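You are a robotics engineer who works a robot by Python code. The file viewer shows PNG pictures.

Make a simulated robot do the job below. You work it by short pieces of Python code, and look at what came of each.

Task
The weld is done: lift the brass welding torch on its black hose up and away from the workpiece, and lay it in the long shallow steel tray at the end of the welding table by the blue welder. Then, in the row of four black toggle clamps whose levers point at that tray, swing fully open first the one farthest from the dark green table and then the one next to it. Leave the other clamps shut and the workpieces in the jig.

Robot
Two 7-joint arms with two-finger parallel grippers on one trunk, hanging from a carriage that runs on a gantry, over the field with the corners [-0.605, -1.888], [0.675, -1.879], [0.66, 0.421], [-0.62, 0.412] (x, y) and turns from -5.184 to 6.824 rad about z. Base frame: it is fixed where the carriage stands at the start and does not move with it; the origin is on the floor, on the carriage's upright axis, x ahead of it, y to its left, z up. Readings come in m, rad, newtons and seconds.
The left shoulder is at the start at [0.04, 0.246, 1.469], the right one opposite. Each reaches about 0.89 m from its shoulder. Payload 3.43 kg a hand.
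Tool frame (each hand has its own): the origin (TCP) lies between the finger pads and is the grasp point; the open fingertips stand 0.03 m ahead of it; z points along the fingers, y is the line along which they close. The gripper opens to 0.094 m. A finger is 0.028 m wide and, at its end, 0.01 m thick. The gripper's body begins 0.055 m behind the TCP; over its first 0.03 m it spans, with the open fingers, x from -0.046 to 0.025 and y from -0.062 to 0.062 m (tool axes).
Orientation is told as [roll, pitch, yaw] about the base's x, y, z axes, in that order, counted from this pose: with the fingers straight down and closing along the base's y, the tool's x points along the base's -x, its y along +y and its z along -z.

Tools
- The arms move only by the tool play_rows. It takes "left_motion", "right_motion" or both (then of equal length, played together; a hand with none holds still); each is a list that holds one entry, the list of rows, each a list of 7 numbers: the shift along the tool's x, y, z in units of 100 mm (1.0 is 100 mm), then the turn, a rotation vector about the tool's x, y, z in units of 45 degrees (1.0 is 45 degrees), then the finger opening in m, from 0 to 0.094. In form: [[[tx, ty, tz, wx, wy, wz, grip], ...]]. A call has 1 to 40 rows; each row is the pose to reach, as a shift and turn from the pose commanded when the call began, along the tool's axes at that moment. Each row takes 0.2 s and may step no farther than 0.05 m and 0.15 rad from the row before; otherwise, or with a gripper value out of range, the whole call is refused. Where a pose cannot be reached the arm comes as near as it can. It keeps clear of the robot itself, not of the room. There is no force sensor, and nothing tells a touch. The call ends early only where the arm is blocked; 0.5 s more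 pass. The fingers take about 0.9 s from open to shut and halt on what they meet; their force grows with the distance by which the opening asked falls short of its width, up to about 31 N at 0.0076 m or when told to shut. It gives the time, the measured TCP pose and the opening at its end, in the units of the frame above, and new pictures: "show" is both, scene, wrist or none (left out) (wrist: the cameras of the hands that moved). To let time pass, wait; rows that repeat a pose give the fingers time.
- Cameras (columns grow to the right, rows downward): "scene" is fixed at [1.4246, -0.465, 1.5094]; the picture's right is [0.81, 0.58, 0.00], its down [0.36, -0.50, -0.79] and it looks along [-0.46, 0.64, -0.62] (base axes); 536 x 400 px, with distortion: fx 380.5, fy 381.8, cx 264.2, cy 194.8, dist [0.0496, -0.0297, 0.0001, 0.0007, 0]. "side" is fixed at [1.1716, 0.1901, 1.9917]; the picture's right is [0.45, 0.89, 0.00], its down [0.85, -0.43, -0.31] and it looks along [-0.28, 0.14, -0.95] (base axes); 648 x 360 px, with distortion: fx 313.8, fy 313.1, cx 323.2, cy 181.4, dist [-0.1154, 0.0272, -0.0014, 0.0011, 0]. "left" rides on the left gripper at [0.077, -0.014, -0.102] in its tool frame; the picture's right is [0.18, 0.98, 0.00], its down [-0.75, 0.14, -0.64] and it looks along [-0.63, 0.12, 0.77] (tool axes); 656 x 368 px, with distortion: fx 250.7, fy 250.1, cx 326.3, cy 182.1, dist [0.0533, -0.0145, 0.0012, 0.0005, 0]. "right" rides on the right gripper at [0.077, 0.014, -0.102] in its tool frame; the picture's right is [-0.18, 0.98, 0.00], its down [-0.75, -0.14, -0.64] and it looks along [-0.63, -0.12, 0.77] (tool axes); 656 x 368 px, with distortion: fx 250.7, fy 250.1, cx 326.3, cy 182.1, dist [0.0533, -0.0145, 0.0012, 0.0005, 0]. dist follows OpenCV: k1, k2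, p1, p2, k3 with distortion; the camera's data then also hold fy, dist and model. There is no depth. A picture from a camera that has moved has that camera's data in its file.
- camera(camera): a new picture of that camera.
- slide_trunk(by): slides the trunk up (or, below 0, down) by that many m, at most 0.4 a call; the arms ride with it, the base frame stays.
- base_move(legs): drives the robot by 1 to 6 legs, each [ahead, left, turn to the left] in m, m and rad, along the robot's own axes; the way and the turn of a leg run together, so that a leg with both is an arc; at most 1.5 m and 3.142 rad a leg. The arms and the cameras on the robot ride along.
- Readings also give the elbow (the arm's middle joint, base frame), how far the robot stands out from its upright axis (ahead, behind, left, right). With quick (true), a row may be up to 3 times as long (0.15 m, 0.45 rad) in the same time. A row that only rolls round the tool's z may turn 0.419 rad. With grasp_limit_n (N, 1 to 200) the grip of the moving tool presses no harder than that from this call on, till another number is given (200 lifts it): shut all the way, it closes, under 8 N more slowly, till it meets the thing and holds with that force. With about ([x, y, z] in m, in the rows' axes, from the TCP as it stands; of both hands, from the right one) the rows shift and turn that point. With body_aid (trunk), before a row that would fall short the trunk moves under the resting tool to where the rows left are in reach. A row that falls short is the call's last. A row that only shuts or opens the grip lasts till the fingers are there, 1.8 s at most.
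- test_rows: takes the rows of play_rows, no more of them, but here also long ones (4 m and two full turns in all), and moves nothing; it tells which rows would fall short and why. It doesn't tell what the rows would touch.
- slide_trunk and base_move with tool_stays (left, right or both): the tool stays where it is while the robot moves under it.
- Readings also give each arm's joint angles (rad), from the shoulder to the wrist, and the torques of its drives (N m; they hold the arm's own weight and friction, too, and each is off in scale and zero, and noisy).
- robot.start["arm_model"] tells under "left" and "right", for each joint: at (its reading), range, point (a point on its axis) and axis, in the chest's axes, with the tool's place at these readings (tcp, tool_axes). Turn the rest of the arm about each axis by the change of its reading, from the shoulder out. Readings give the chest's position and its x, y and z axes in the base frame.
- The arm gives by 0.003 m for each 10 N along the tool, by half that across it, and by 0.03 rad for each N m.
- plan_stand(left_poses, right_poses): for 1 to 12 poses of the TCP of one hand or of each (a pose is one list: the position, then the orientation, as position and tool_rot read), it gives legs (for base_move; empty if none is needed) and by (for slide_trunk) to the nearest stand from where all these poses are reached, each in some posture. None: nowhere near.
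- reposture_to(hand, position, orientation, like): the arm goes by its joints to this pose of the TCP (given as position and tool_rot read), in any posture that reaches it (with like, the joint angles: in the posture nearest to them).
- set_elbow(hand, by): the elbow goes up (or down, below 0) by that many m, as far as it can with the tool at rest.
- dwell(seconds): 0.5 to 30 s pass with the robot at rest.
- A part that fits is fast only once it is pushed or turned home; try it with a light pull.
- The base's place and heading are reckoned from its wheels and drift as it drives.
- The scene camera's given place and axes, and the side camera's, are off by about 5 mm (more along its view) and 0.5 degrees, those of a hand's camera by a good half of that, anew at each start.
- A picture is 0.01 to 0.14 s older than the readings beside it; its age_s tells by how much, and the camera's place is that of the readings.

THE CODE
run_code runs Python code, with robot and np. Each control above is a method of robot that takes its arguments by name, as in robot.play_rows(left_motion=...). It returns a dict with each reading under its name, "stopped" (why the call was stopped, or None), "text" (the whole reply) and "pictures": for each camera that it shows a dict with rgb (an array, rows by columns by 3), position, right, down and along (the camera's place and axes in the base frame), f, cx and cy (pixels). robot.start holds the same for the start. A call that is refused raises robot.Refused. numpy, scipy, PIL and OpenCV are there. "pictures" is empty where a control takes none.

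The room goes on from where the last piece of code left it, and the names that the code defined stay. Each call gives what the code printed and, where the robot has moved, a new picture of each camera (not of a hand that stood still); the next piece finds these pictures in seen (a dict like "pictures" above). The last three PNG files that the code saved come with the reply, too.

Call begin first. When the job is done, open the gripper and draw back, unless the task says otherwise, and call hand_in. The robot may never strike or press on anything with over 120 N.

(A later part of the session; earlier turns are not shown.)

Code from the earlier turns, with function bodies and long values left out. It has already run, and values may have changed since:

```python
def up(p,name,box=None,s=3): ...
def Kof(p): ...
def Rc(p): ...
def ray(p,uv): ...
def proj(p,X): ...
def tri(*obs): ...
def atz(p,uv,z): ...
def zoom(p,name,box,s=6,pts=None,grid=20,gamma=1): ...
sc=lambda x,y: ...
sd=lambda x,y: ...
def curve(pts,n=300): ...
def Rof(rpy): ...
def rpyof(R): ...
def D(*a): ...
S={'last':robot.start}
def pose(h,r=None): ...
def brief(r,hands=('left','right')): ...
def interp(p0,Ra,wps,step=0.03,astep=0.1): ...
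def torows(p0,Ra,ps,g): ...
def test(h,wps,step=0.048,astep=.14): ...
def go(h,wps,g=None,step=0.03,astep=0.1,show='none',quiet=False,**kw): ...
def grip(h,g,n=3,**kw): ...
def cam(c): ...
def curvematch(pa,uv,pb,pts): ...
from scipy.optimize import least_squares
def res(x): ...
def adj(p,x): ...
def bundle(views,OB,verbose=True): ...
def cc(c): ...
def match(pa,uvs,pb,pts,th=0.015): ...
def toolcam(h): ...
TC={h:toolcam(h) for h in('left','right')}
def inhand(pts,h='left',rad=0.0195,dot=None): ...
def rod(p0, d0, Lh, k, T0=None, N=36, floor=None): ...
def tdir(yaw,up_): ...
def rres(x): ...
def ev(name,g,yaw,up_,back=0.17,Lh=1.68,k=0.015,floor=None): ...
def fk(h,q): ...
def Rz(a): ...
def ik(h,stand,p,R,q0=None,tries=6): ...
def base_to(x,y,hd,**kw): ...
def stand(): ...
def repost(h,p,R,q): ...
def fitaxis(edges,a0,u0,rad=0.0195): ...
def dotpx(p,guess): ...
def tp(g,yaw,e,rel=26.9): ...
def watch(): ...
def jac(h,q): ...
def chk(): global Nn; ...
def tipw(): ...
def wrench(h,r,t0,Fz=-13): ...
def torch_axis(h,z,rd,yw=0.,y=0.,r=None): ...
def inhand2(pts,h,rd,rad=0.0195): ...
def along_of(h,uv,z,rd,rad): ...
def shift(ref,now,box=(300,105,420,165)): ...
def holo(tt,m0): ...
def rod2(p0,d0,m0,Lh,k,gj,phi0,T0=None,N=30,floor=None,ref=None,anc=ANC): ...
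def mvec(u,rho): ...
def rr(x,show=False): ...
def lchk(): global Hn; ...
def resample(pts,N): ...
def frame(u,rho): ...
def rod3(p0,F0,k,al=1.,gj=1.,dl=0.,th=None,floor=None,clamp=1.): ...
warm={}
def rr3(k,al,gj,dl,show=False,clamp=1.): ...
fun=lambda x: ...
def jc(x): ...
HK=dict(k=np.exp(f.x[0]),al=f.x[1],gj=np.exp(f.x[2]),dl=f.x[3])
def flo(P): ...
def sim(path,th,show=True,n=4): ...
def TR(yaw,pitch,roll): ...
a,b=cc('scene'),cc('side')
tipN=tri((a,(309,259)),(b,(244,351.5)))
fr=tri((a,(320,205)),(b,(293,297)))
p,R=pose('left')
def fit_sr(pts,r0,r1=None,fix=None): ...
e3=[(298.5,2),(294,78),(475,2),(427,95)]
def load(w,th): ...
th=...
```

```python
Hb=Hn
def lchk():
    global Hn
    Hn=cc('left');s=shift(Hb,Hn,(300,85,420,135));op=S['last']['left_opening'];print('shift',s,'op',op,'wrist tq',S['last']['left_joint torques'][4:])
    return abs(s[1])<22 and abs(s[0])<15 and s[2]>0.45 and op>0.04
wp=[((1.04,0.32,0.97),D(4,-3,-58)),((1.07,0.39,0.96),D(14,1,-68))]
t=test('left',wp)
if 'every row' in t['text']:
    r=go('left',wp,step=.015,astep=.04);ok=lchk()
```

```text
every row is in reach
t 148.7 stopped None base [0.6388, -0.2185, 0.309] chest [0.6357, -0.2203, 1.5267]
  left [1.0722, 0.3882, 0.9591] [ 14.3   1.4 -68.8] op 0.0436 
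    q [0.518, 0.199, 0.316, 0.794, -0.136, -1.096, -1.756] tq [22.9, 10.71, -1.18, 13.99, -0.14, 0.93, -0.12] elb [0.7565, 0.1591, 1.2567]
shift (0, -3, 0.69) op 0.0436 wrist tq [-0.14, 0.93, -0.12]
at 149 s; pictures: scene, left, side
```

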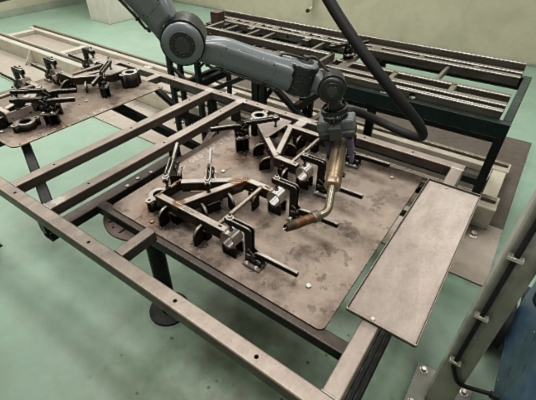

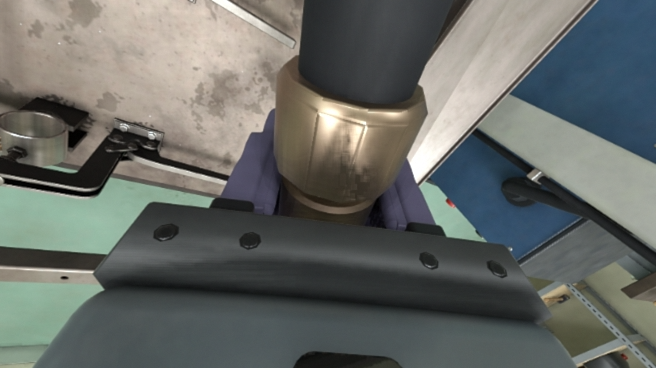

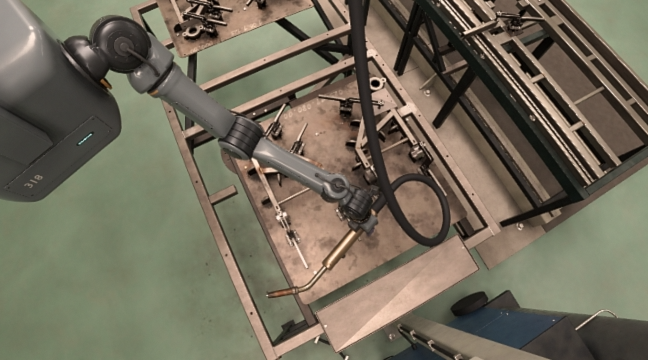

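```python
a,b=cc('scene'),cc('side')
m,P,th5=load((1.066,0.386,0.979,-68.5,-2,19),th if False else warm[3]);print(m);print(P[::2].round(2))
zoom(a,'a.png',(260,0,460,260),4,gamma=.6,grid=20,pts=P[:20]);zoom(b,'b.png',(250,0,480,320),4,gamma=.7,pts=P[:22])
```

```text
[ 0.1987  0.1278 -0.3036]
[[1.02 0.52 0.98]
 [1.01 0.64 0.95]
 [1.11 0.7  0.91]
 [1.21 0.63 0.93]
 [1.23 0.53 1.01]
 [1.16 0.47 1.1 ]
 [1.07 0.43 1.19]
 [0.98 0.42 1.28]
 [0.9  0.43 1.38]
 [0.83 0.45 1.48]
 [0.76 0.47 1.6 ]
 [0.71 0.48 1.71]
 [0.68 0.49 1.84]
 [0.66 0.47 1.97]]
at 149 s; pictures: a.png, b.png
```

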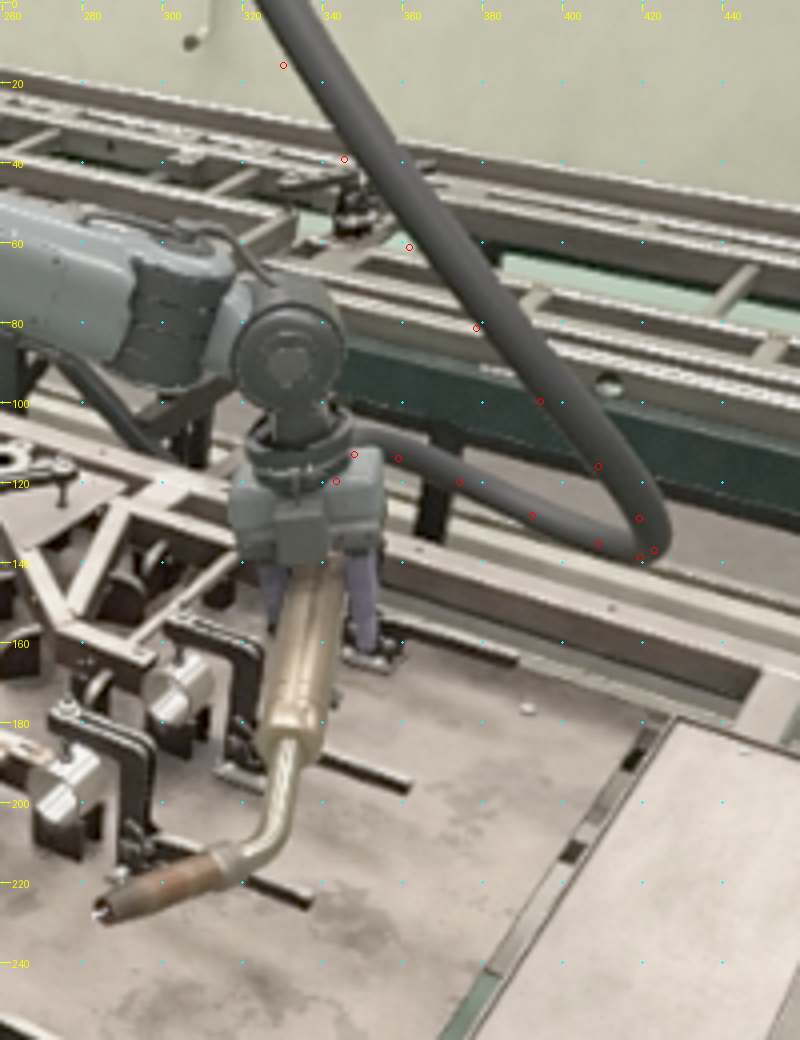

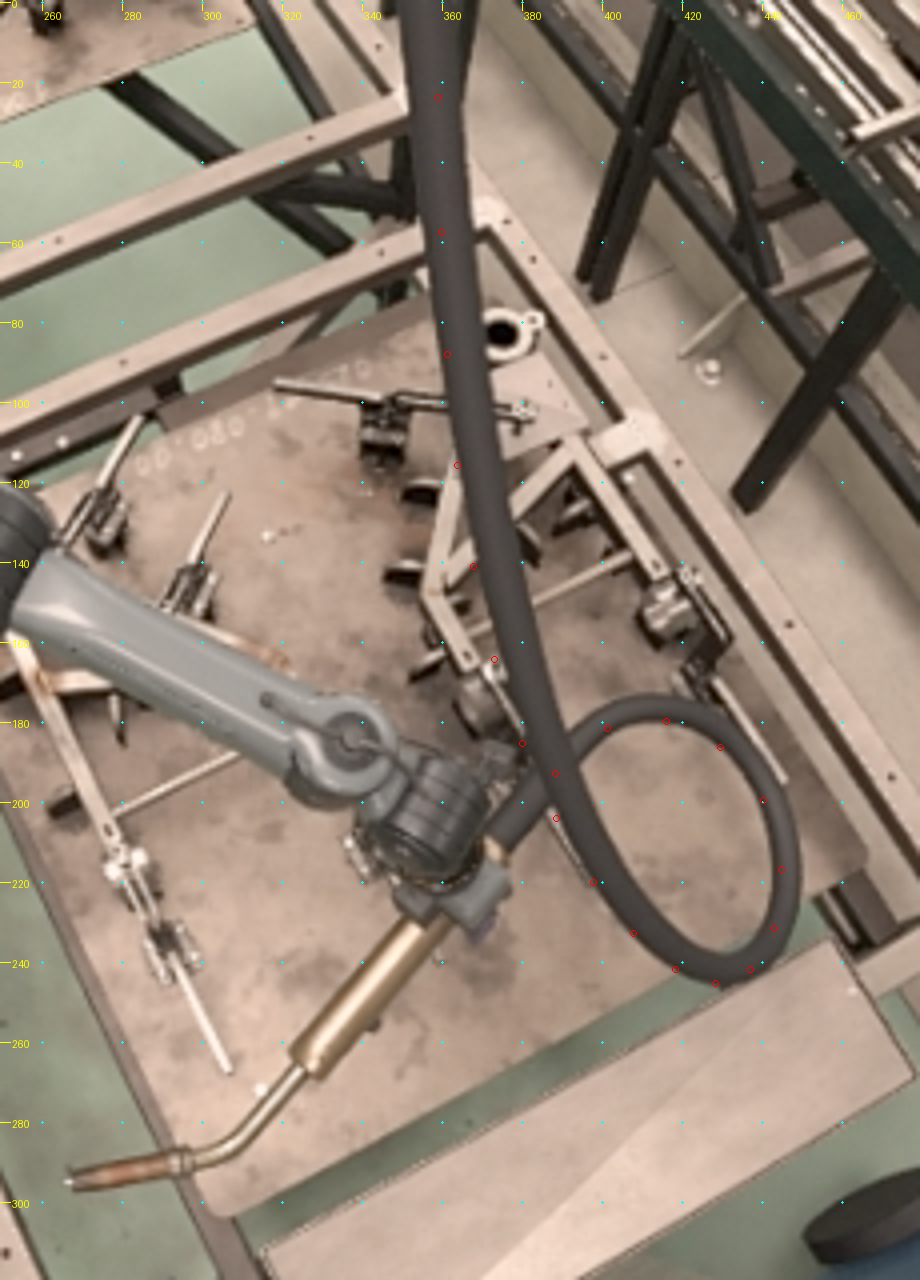

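```python
r=base_to(0.655,-0.08,np.degrees(S['last']['robot x, y, heading'][2]),tool_stays='left');print(r['text'].split('\n')[-1]);ok=lchk()
if ok:
    r=go('left',[((1.17,0.45,0.93),D(22,4,-71))],step=.015,astep=.04);ok=lchk()
if ok:
    r=base_to(0.655,0.0,-22,tool_stays='left');print(r['text'].split('\n')[-1]);ok=lchk()
```

```text
t 152.7 stopped None base [0.6523, -0.0774, 0.311] chest [0.6517, -0.0815, 1.5267]
  left [1.0707, 0.3907, 0.9599] [ 14.3   1.4 -68.8] op 0.0436 
    q [0.216, 0.037, 0.136, 1.276, -0.003, -1.244, -1.649] tq [18.69, 4.24, -1.61, 14.68, -0.03, 1.09, -0.13] elb [0.7092, 0.2145, 1.2045]
  right [1.1462, -0.4195, 1.2681] [  0.1  15.1 -72.9] op 0.0942 
    q [-0.3, 2.255, -0.325, 1.976, -0.534, 0.574, -2.487] tq [14.55, 9.69, 8.31, -3.74, 0.19, 0.62, -0.02] elb [0.933, -0.5309, 1.7168]
chest axes: [[0.9522, 0.3056, -0.0012], [-0.3056, 0.9522, -0.0005], [0.001, 0.0009, 1.0]]
shift (0, -3, 0.69) op 0.0436 wrist tq [-0.03, 1.09, -0.13]
t 155.1 stopped None base [0.6522, -0.0772, 0.311] chest [0.6515, -0.0814, 1.5267]
  left [1.1695, 0.4481, 0.9299] [ 22.7   4.5 -71.6] op 0.0436 
    q [0.637, 0.115, 0.061, 0.527, -0.03, -0.77, -1.658] tq [25.79, 4.83, -0.85, 13.65, 0.0, 1.39, -0.15] elb [0.8176, 0.2753, 1.2739]
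shift (0, -3, 0.67) op 0.0436 wrist tq [0.0, 1.39, -0.15]
t 163.6 stopped None base [0.6544, -0.0027, -0.379] chest [0.6544, -0.0042, 1.5266]
  left [1.1678, 0.4512, 0.93] [ 22.2   4.7 -71.2] op 0.043 
    q [-0.093, 0.072, 0.848, 1.433, -0.162, -1.021, -1.546] tq [8.11, 21.1, -0.11, 14.24, 0.18, 1.21, -0.14] elb [0.7934, 0.2592, 1.1929]
  right [0.8223, -0.5778, 1.2687] [   0.1   15.  -112.3] op 0.0942 
    q [-0.3, 2.255, -0.325, 1.976, -0.534, 0.572, -2.487] tq [14.21, 10.29, 8.31, -3.62, 0.16, 0.57, 0.0] elb [0.5843, -0.5309, 1.7155]
chest axes: [[0.9299, -0.3677, -0.0006], [0.3677, 0.9299, -0.001], [0.001, 0.0007, 1.0]]
shift (0, -3, 0.66) op 0.043 wrist tq [0.18, 1.21, -0.14]
at 164 s; pictures: scene, right, left, side
```

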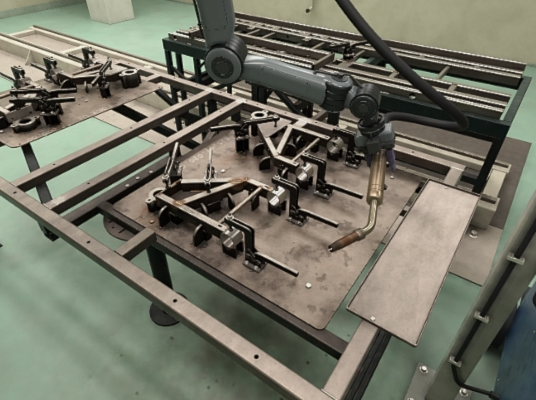

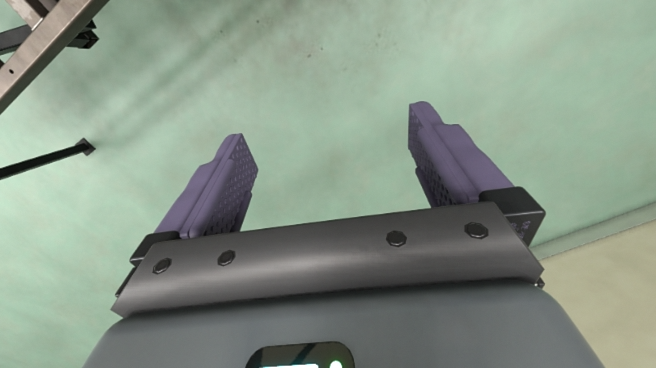

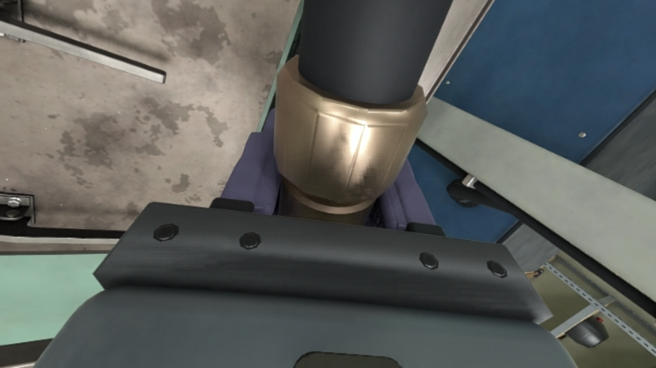

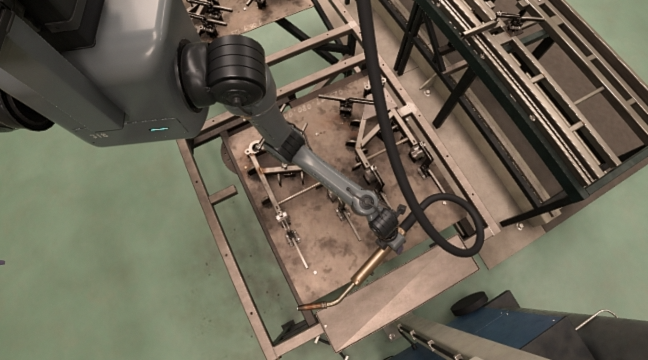

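```python
r=robot.slide_trunk(by=-0.2,tool_stays='left');brief(r,('left',));ok=lchk()
a,b=cc('scene'),cc('side')
zoom(a,'a.png',(310,130,500,360),6,grid=10);zoom(b,'b.png',(280,200,500,360),7,grid=10)
```

```text
t 167.7 stopped None base [0.6544, -0.0026, -0.379] chest [0.6529, -0.004, 1.3961]
  left [1.1663, 0.4509, 0.9293] [ 22.5   5.3 -71.6] op 0.043 
    q [-0.035, -0.002, 0.97, 1.819, -0.251, -1.386, -1.597] tq [7.14, 19.91, -1.53, 14.6, 0.13, 1.39, -0.09] elb [0.7967, 0.2336, 1.0562]
shift (0, -3, 0.67) op 0.043 wrist tq [0.13, 1.39, -0.09]
at 168 s; pictures: scene, right, side, a.png, b.png
```

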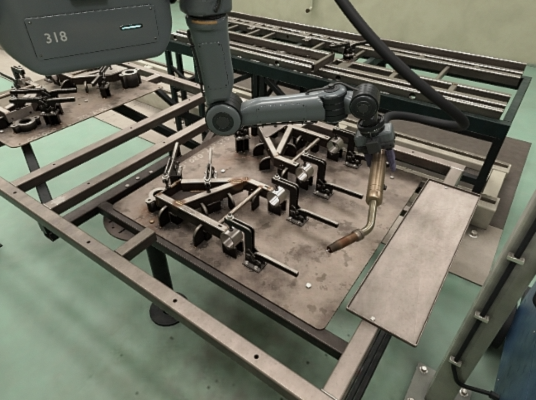

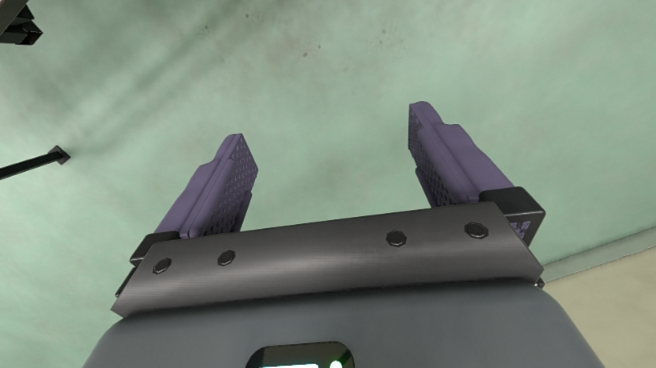

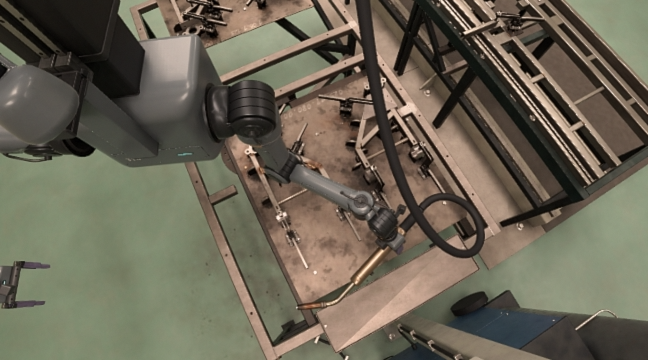

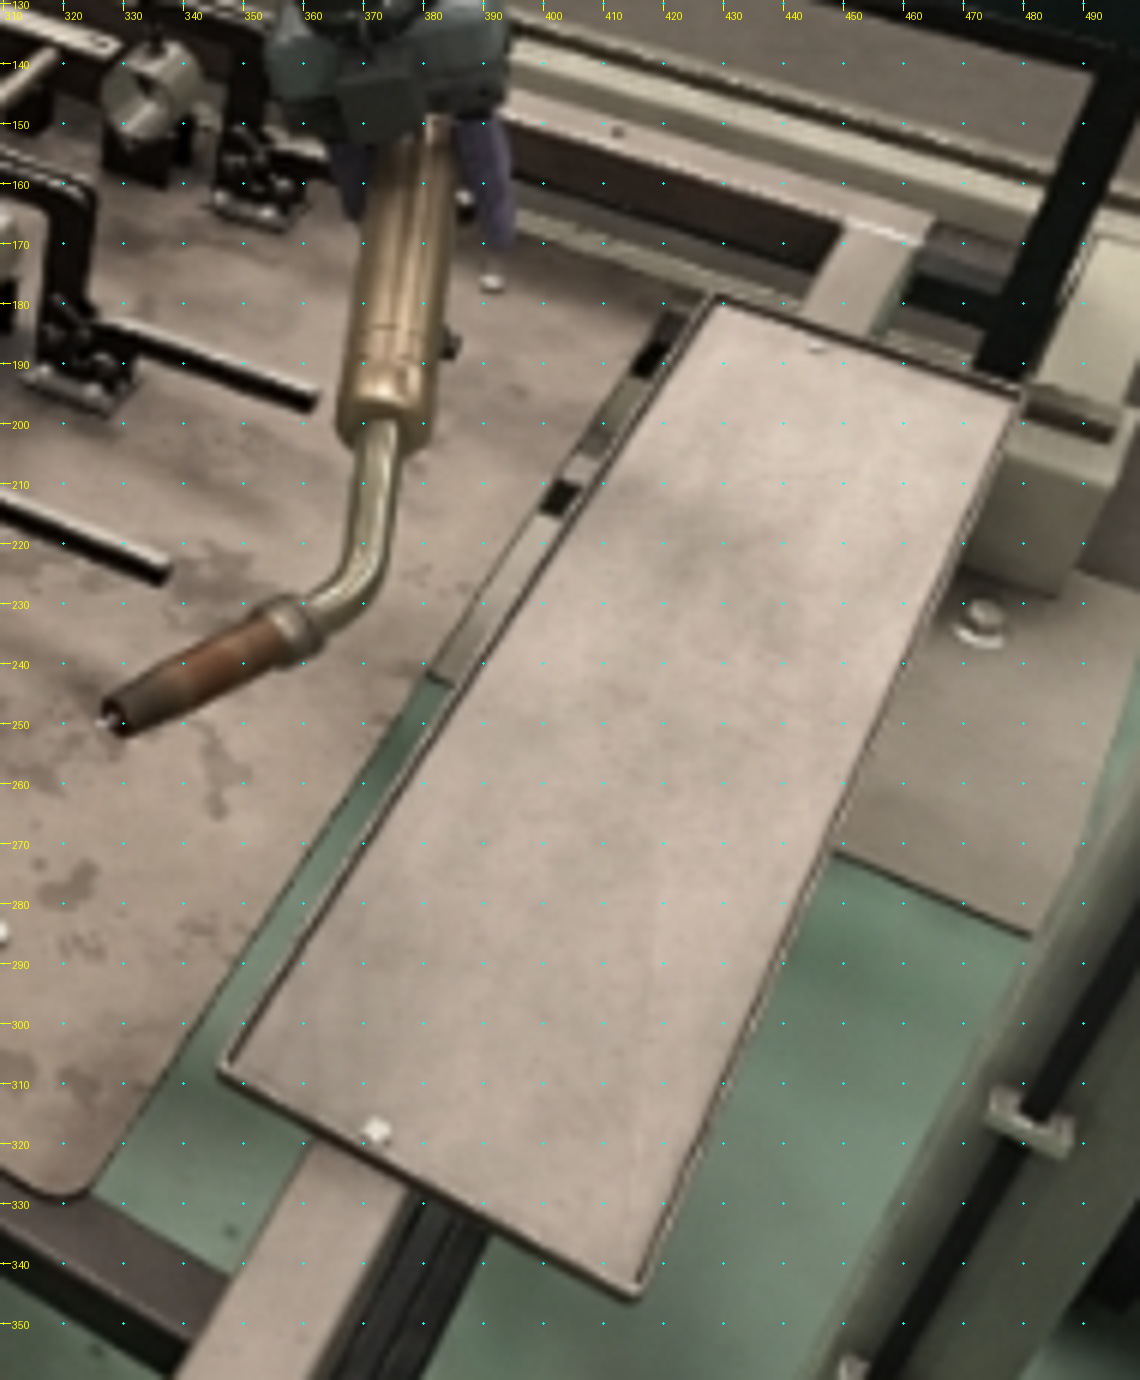

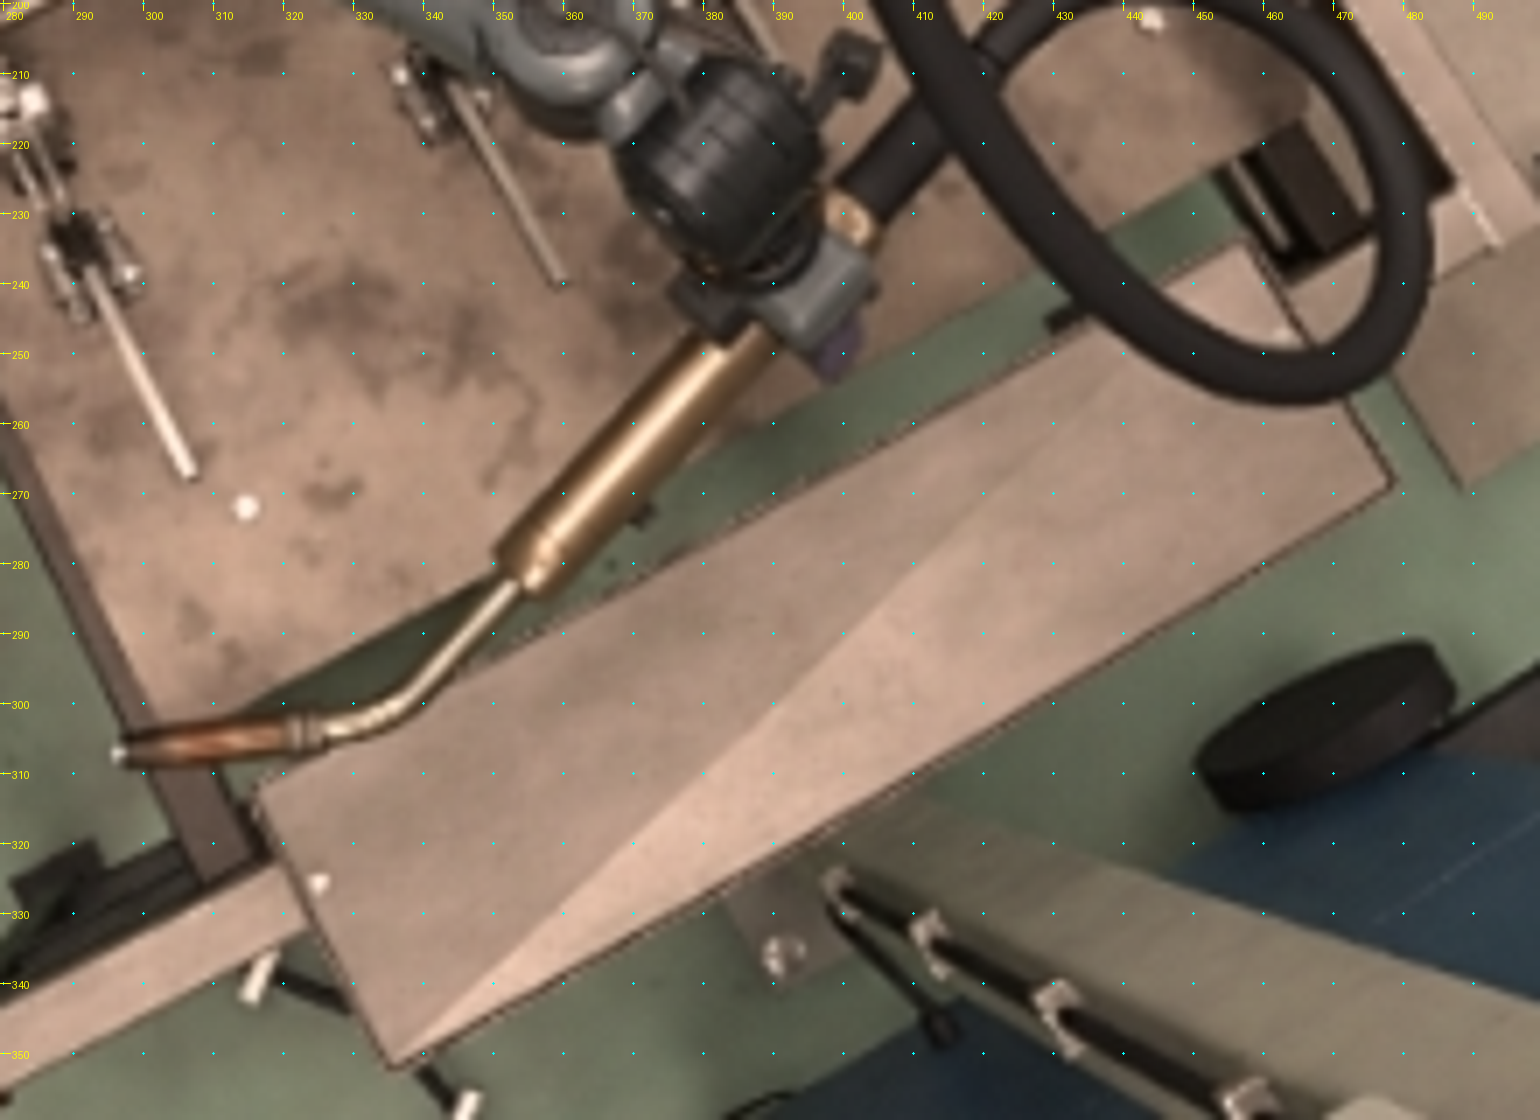

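```python
TRC=[tri((a,u),(b,v)) for u,v in [((346.5,307.7),(315.5,312.5)),((415,345),(336,352)),((480,194.5),(478.5,268.3)),((428,177.5),(457.3,234))]]
for c in TRC: print(c)
print('bolts',tri((a,(372,318)),(b,(325.2,325.5))),tri((a,(445.5,187.3)),(b,(462.3,247))))
pts={'tip':tri((a,(328.5,249)),(b,(298,307))),'nozzle ring':tri((a,(358,234.7)),(b,(323,304))),'bend':tri((a,(370,225)),(b,(336,301))),'front':tri((a,(373,200)),(b,(353.5,281.7))),'button':tri((a,(384.5,187)),(b,(371,273.3)))}
p,R=pose('left')
for k,v in pts.items(): print(k,v,R.T@(v[0]-p))
print('fingertip',tri((a,(392.5,170)),(b,(398,253))),p+R@[0,0.026,0.03],p+R@[-0.014,0.026,0.03])
print(proj(a,[p+R@[0,0.026,0.03],p+R@[0.077,-0.014,-0.102]]),proj(b,[p+R@[0,0.026,0.03],p+R@[0.077,-0.014,-0.102]]))
```

```text
(array([1.2601, 0.1118, 0.7253]), [0.0011, 0.0011])
(array([1.4234, 0.1158, 0.7212]), [0.0005, 0.0005])
(array([1.4172, 0.7658, 0.7292]), [0.001, 0.001])
(array([1.2548, 0.7615, 0.7324]), [0.0029, 0.0029])
bolts (array([1.32  , 0.1233, 0.7223]), [0.0005, 0.0005]) (array([1.3143, 0.7581, 0.7183]), [0.0007, 0.0007])
tip (array([1.2058, 0.0805, 0.9193]), [0.0012, 0.0012]) [-0.3633 -0.0646 -0.0522]
nozzle ring (array([1.2356, 0.1578, 0.918 ]), [0.0008, 0.0008]) [-0.2997 -0.0186 -0.0254]
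bend (array([1.2456, 0.1997, 0.9212]), [0.0003, 0.0003]) [-0.2631  0.0023 -0.0165]
front (array([1.2174, 0.2787, 0.929 ]), [0.0007, 0.0007]) [-0.1788  0.0007 -0.0172]
button (array([1.2202, 0.3426, 0.9306]), [0.0009, 0.0009]) [-0.1192  0.0203 -0.0049]
fingertip (array([1.2027, 0.4602, 0.9099]), [0.0012, 0.0012]) [1.1995 0.4637 0.9116] [1.2039 0.4505 0.9103]
[[392.4317 168.5362]
 [369.4506 116.345 ]] [[398.2602 251.4055]
 [399.4878 213.2504]]
at 168 s; pictures: none, as the robot has not moved
```

```python
c,d=ray(a,(85,68));fw=tdir(-21.7,0);print('trunk bottom',[ (c+d*((np.array([0.653,-0.004,0])+fw*f_-c)@fw)/(d@fw)).round(2) for f_ in(0.1,0.15,0.2)])
th=th5
for w in [(1.25,0.5,0.9,-73,-8,8),(1.315,0.53,0.83,-75,-10,8),(1.315,0.53,0.785,-75,-10,8),(1.315,0.53,0.745,-75,0,0),(1.315,0.53,0.745,-75,3,-25),(1.315,0.50,0.745,-75,3,-25),(1.315,0.57,0.745,-75,3,-25),(1.30,0.53,0.745,-72,3,-25)]:
    u=tdir(w[3],w[4]);g=np.array(w[:3]);m,P,th=load(w,th);F=rod3(g-.139*u,frame(u,w[5]),th=th,floor=flo,**HK)[1]
    print(w,m.round(2),(6*F).round(1),'xmax',P[P[:,0].argmax()].round(2),P[12].round(2))
tipL=np.array([-0.3633,-0.0646,-0.0522])
r=go('left',[((1.25,0.495,0.885),D(25,8,-73))],step=.012,astep=.03);ok=lchk()
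if ok:
    r=robot.slide_trunk(by=-0.11,tool_stays='left');brief(r,('left',));ok=lchk()
```

```text
trunk bottom [array([ 0.73, -0.08,  1.25]), array([ 0.78, -0.1 ,  1.26]), array([ 0.82, -0.12,  1.28])]
(1.25, 0.5, 0.9, -73, -8, 8) [0.01 0.18 0.13] [-2.2  0.  -3.5] xmax [1.38 0.7  1.02] [1.11 0.53 1.21]
(1.315, 0.53, 0.83, -75, -10, 8) [-0.18  0.4   0.5 ] [-3.  -0.5 -2.5] xmax [1.42 0.79 0.98] [1.12 0.58 1.22]
(1.315, 0.53, 0.785, -75, -10, 8) [-0.3   0.52  0.64] [-3.2 -0.8 -1.9] xmax [1.4  0.8  0.95] [1.11 0.6  1.21]
(1.315, 0.53, 0.745, -75, 0, 0) [-0.6   0.75  0.81] [-3.4 -1.2 -1. ] xmax [1.35 0.83 0.9 ] [1.08 0.63 1.19]
(1.315, 0.53, 0.745, -75, 3, -25) [-0.31  0.53  0.52] [-2.3 -0.8 -2.2] xmax [1.32 0.84 0.91] [1.05 0.63 1.18]
(1.315, 0.5, 0.745, -75, 3, -25) [-0.24  0.51  0.49] [-2.2 -0.7 -2.4] xmax [1.33 0.82 0.9 ] [1.05 0.61 1.18]
(1.315, 0.57, 0.745, -75, 3, -25) [-0.41  0.55  0.57] [-2.5 -1.  -2. ] xmax [1.32 0.89 0.85] [1.05 0.65 1.18]
(1.3, 0.53, 0.745, -72, 3, -25) [-0.21  0.47  0.45] [-2.1 -0.7 -2.5] xmax [1.3  0.84 0.9 ] [1.04 0.62 1.18]
t 170.0 stopped None base [0.6544, -0.0026, -0.379] chest [0.6527, -0.004, 1.3961]
  left [1.2502, 0.4958, 0.8863] [ 25.5   8.2 -73.3] op 0.0428 
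    q [0.038, 0.248, 0.826, 1.403, -0.175, -1.143, -1.571] tq [10.39, 25.94, 0.35, 14.85, 0.24, 1.39, -0.18] elb [0.8526, 0.2969, 1.0737]
shift (-3, 4, 0.51) op 0.0428 wrist tq [0.24, 1.39, -0.18]
t 172.5 stopped None base [0.6544, -0.0026, -0.379] chest [0.6533, -0.0032, 1.2856]
  left [1.2495, 0.4945, 0.8866] [ 25.5   8.3 -73.2] op 0.0427 
    q [0.113, 0.232, 0.913, 1.663, -0.253, -1.445, -1.597] tq [11.34, 25.85, -0.63, 13.83, 0.14, 1.42, -0.2] elb [0.8709, 0.2865, 0.9671]
shift (-3, 4, 0.51) op 0.0427 wrist tq [0.14, 1.42, -0.2]
at 173 s; pictures: scene, right, left, side
```

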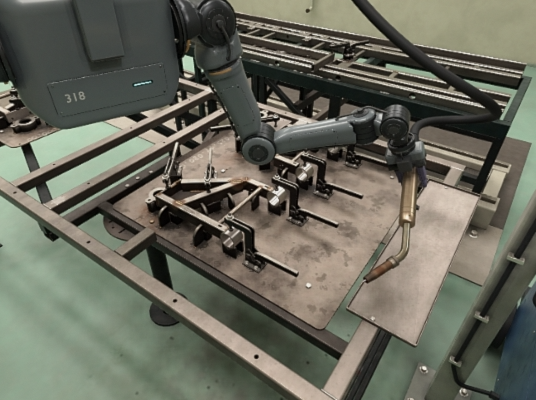

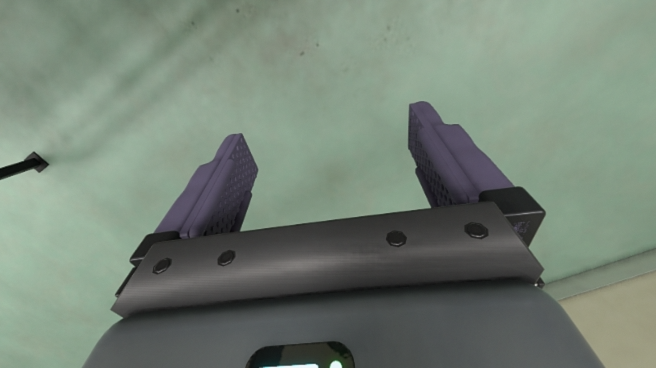

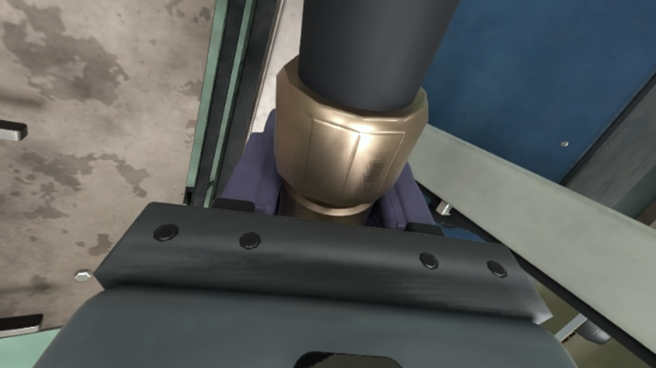

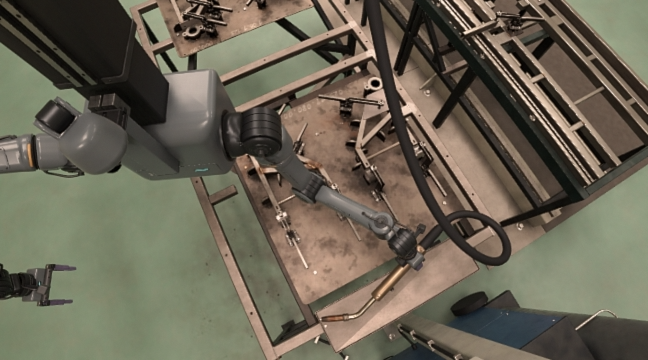

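```python
r=go('left',[((1.318,0.525,0.85),D(25,8.5,-75)),((1.322,0.525,0.80),D(25,8.5,-75))],step=.01,astep=.03);ok=lchk()
p,R=pose('left');print('tip',p+R@tipL)
a,b=cc('scene'),cc('side')
zoom(a,'a.png',(330,140,500,360),6,grid=10,pts=[p+R@tipL,p+R@[0,0.026,0.03],p+R@[0,-0.026,0.03]]);zoom(b,'b.png',(300,200,520,360),7,grid=10,pts=[p+R@tipL,p+R@[0,0.026,0.03]])
```

```text
t 176.0 stopped None base [0.6544, -0.0027, -0.379] chest [0.6533, -0.0034, 1.2857]
  left [1.3211, 0.5256, 0.7976] [ 25.4   8.5 -74.2] op 0.0428 
    q [0.223, 0.435, 0.75, 1.114, -0.182, -1.107, -1.573] tq [14.09, 29.58, 0.51, 14.28, 0.1, 1.03, -0.38] elb [0.9225, 0.3302, 1.0004]
shift (-3, 9, 0.49) op 0.0428 wrist tq [0.1, 1.03, -0.38]
tip [1.342  0.1551 0.7629]
at 176 s; pictures: scene, left, side, a.png, b.png
```

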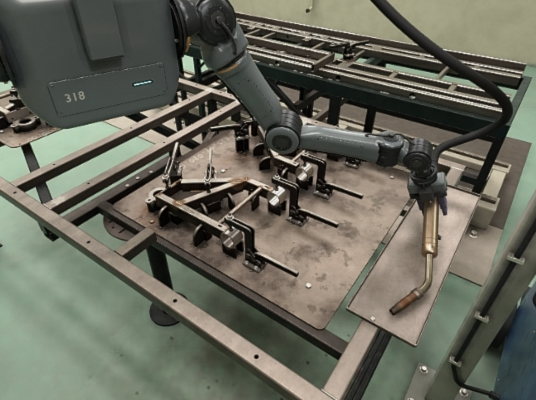

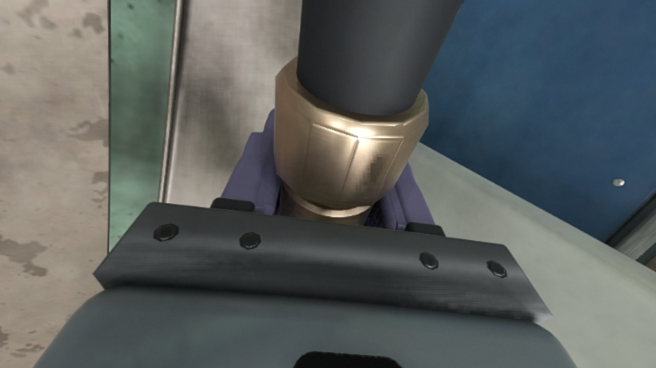

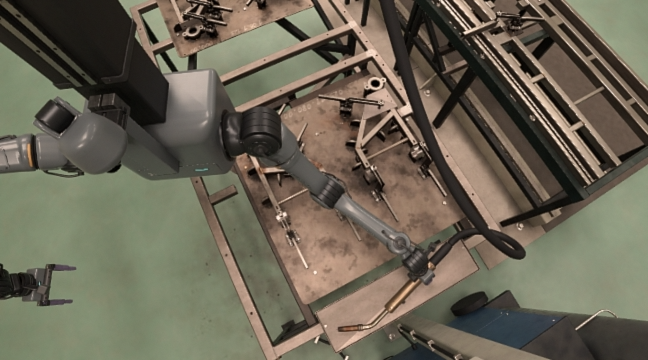

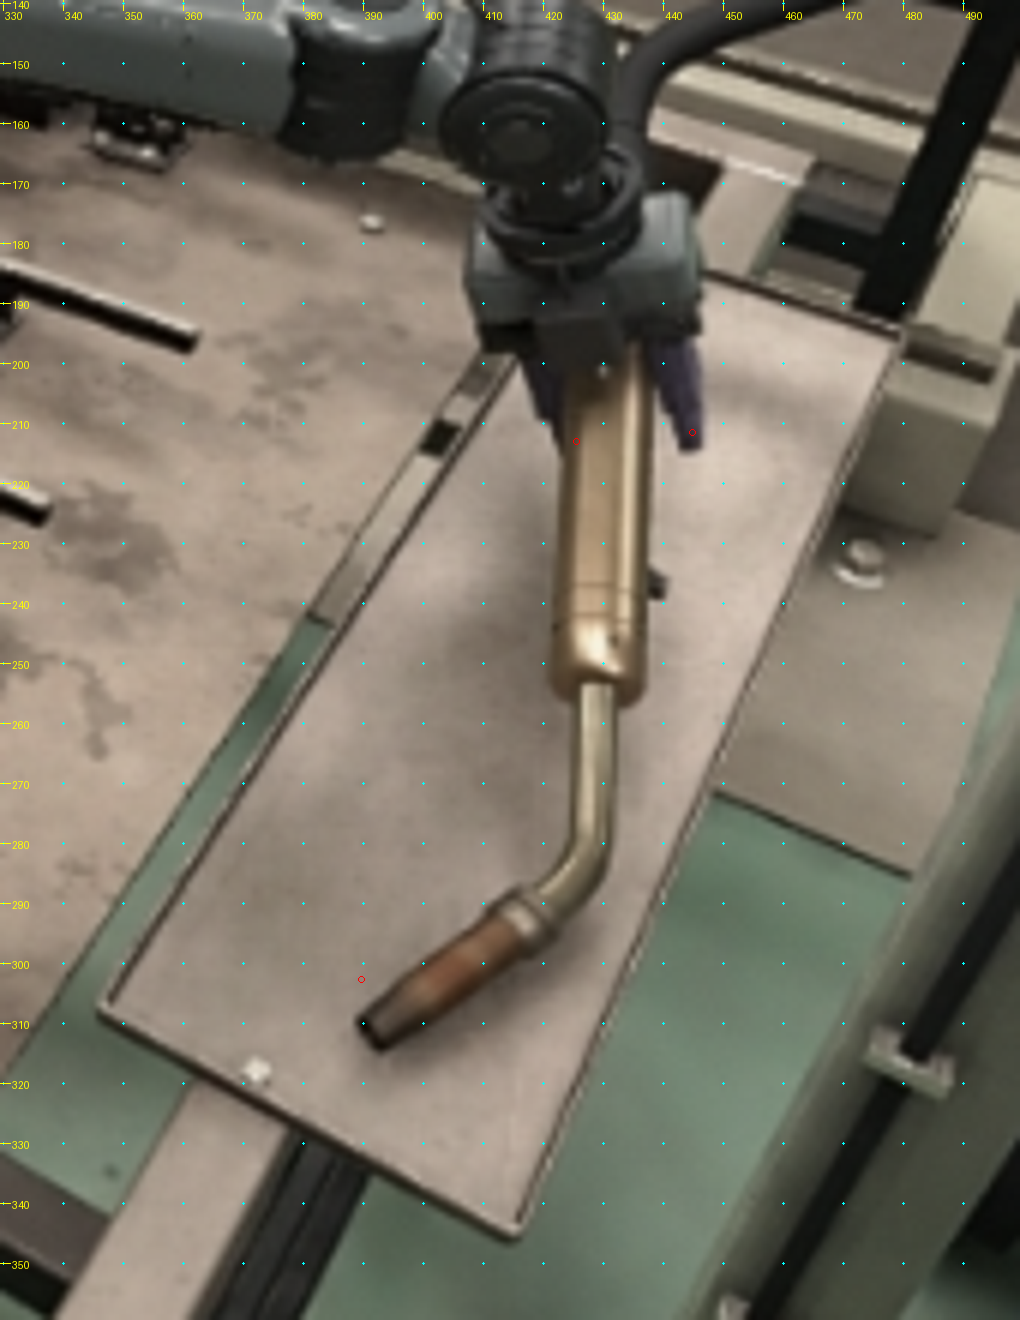

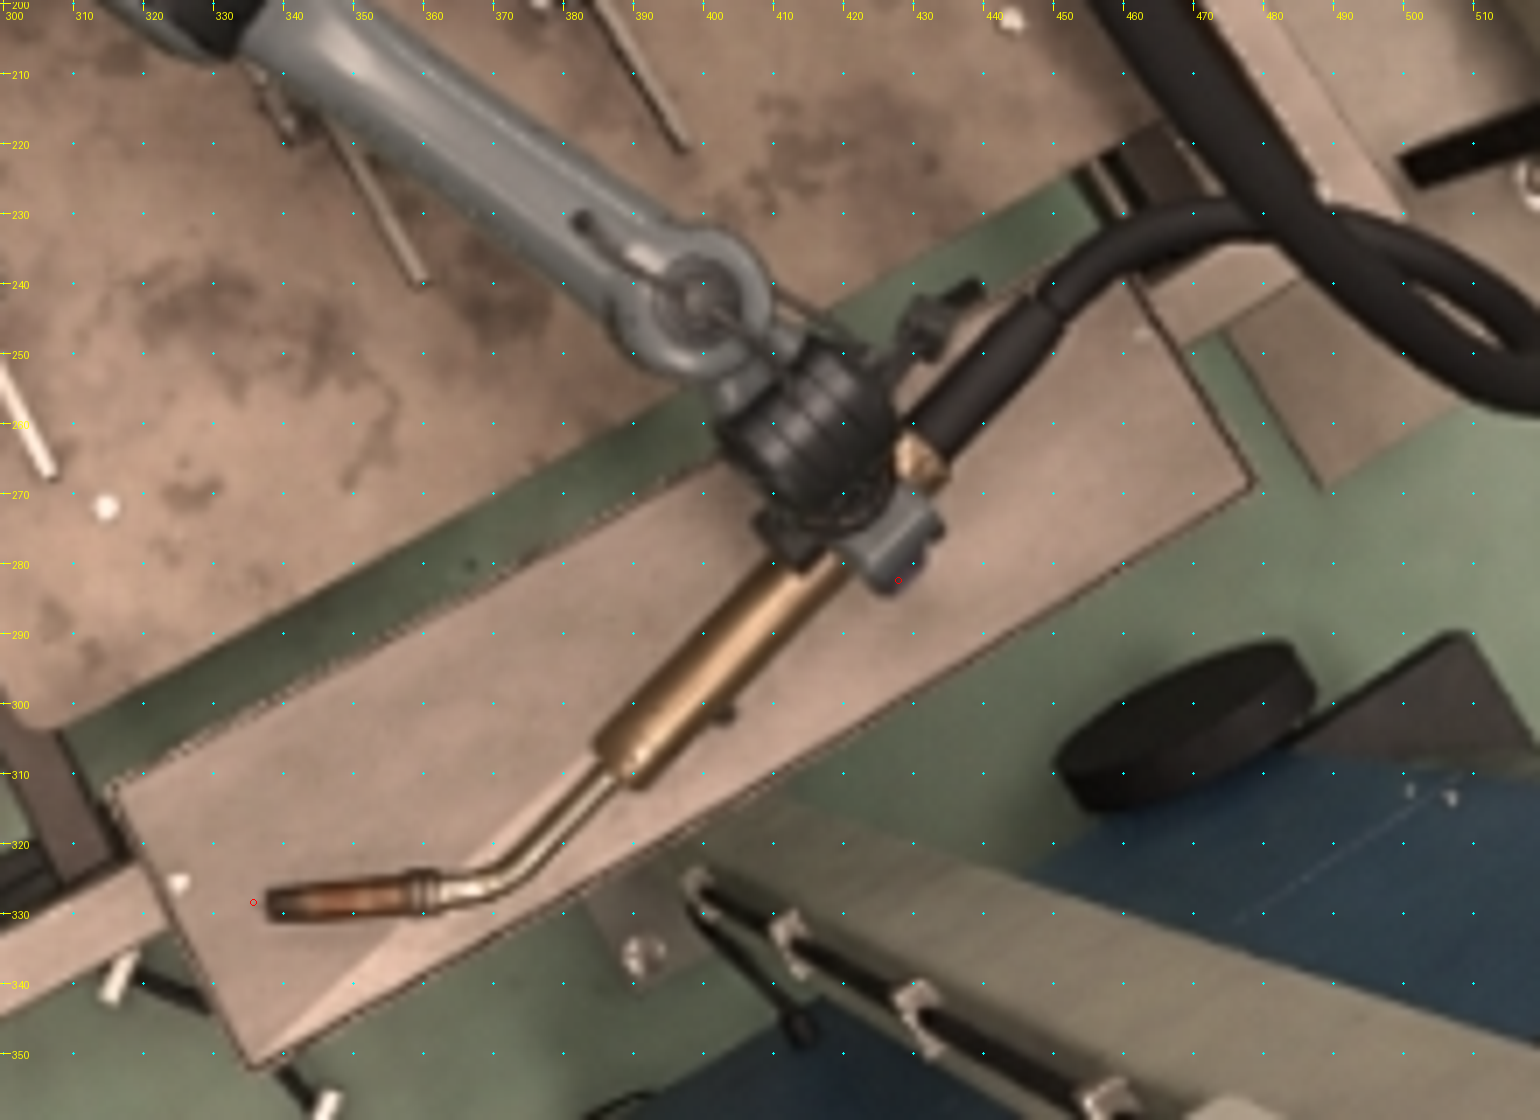

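```python
tp_=tri((a,(391,311.5)),(b,(337.5,329)));print(tp_,tri((a,(427,281)),(b,(370,325.5))))
r=go('left',[((1.321,0.528,0.776),D(25,4.8,-76.5))],step=.004,astep=.015);ok=lchk()
def lowest():
    p,R=pose('left');op=S['last']['left_opening'];return min((p+R@[x,y,0.03])[2] for x in(-.014,.014) for y in(-op/2-.01,op/2+.01))
print(lowest())
r=go('left',[((1.321,0.528,0.768),D(25,3.6,-76.5))],step=.003,astep=.015);ok=lchk();print(lowest())
a,b=cc('scene'),cc('side')
zoom(a,'a.png',(330,140,500,360),6,grid=10);zoom(b,'b.png',(300,200,520,360),7,grid=10)
```

```text
(array([1.3507, 0.1591, 0.7322]), [0.0008, 0.0008]) (array([1.3914, 0.2719, 0.761 ]), [0.0, 0.0])
t 177.5 stopped None base [0.6544, -0.0027, -0.379] chest [0.6534, -0.0032, 1.2856]
  left [1.3222, 0.5289, 0.7773] [ 24.8   4.3 -76.7] op 0.0428 
    q [0.271, 0.442, 0.838, 1.0, -0.271, -1.056, -1.613] tq [13.45, 30.91, -0.82, 13.95, 0.0, 0.97, -0.45] elb [0.9358, 0.3264, 1.006]
shift (-3, 13, 0.48) op 0.0428 wrist tq [0.0, 0.97, -0.45]
0.7359738239699448
t 178.7 stopped None base [0.6544, -0.0027, -0.379] chest [0.6534, -0.0032, 1.2855]
  left [1.3196, 0.5273, 0.7668] [ 25.3   3.1 -76.4] op 0.0429 
    q [0.281, 0.424, 0.873, 0.981, -0.253, -1.03, -1.656] tq [12.88, 28.74, -1.11, 13.48, -0.21, 0.99, -0.73] elb [0.9376, 0.3223, 1.005]
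shift (-2, 12, 0.48) op 0.0429 wrist tq [-0.21, 0.99, -0.73]
0.7255494786737937
at 179 s; pictures: scene, left, side, a.png, b.png
```

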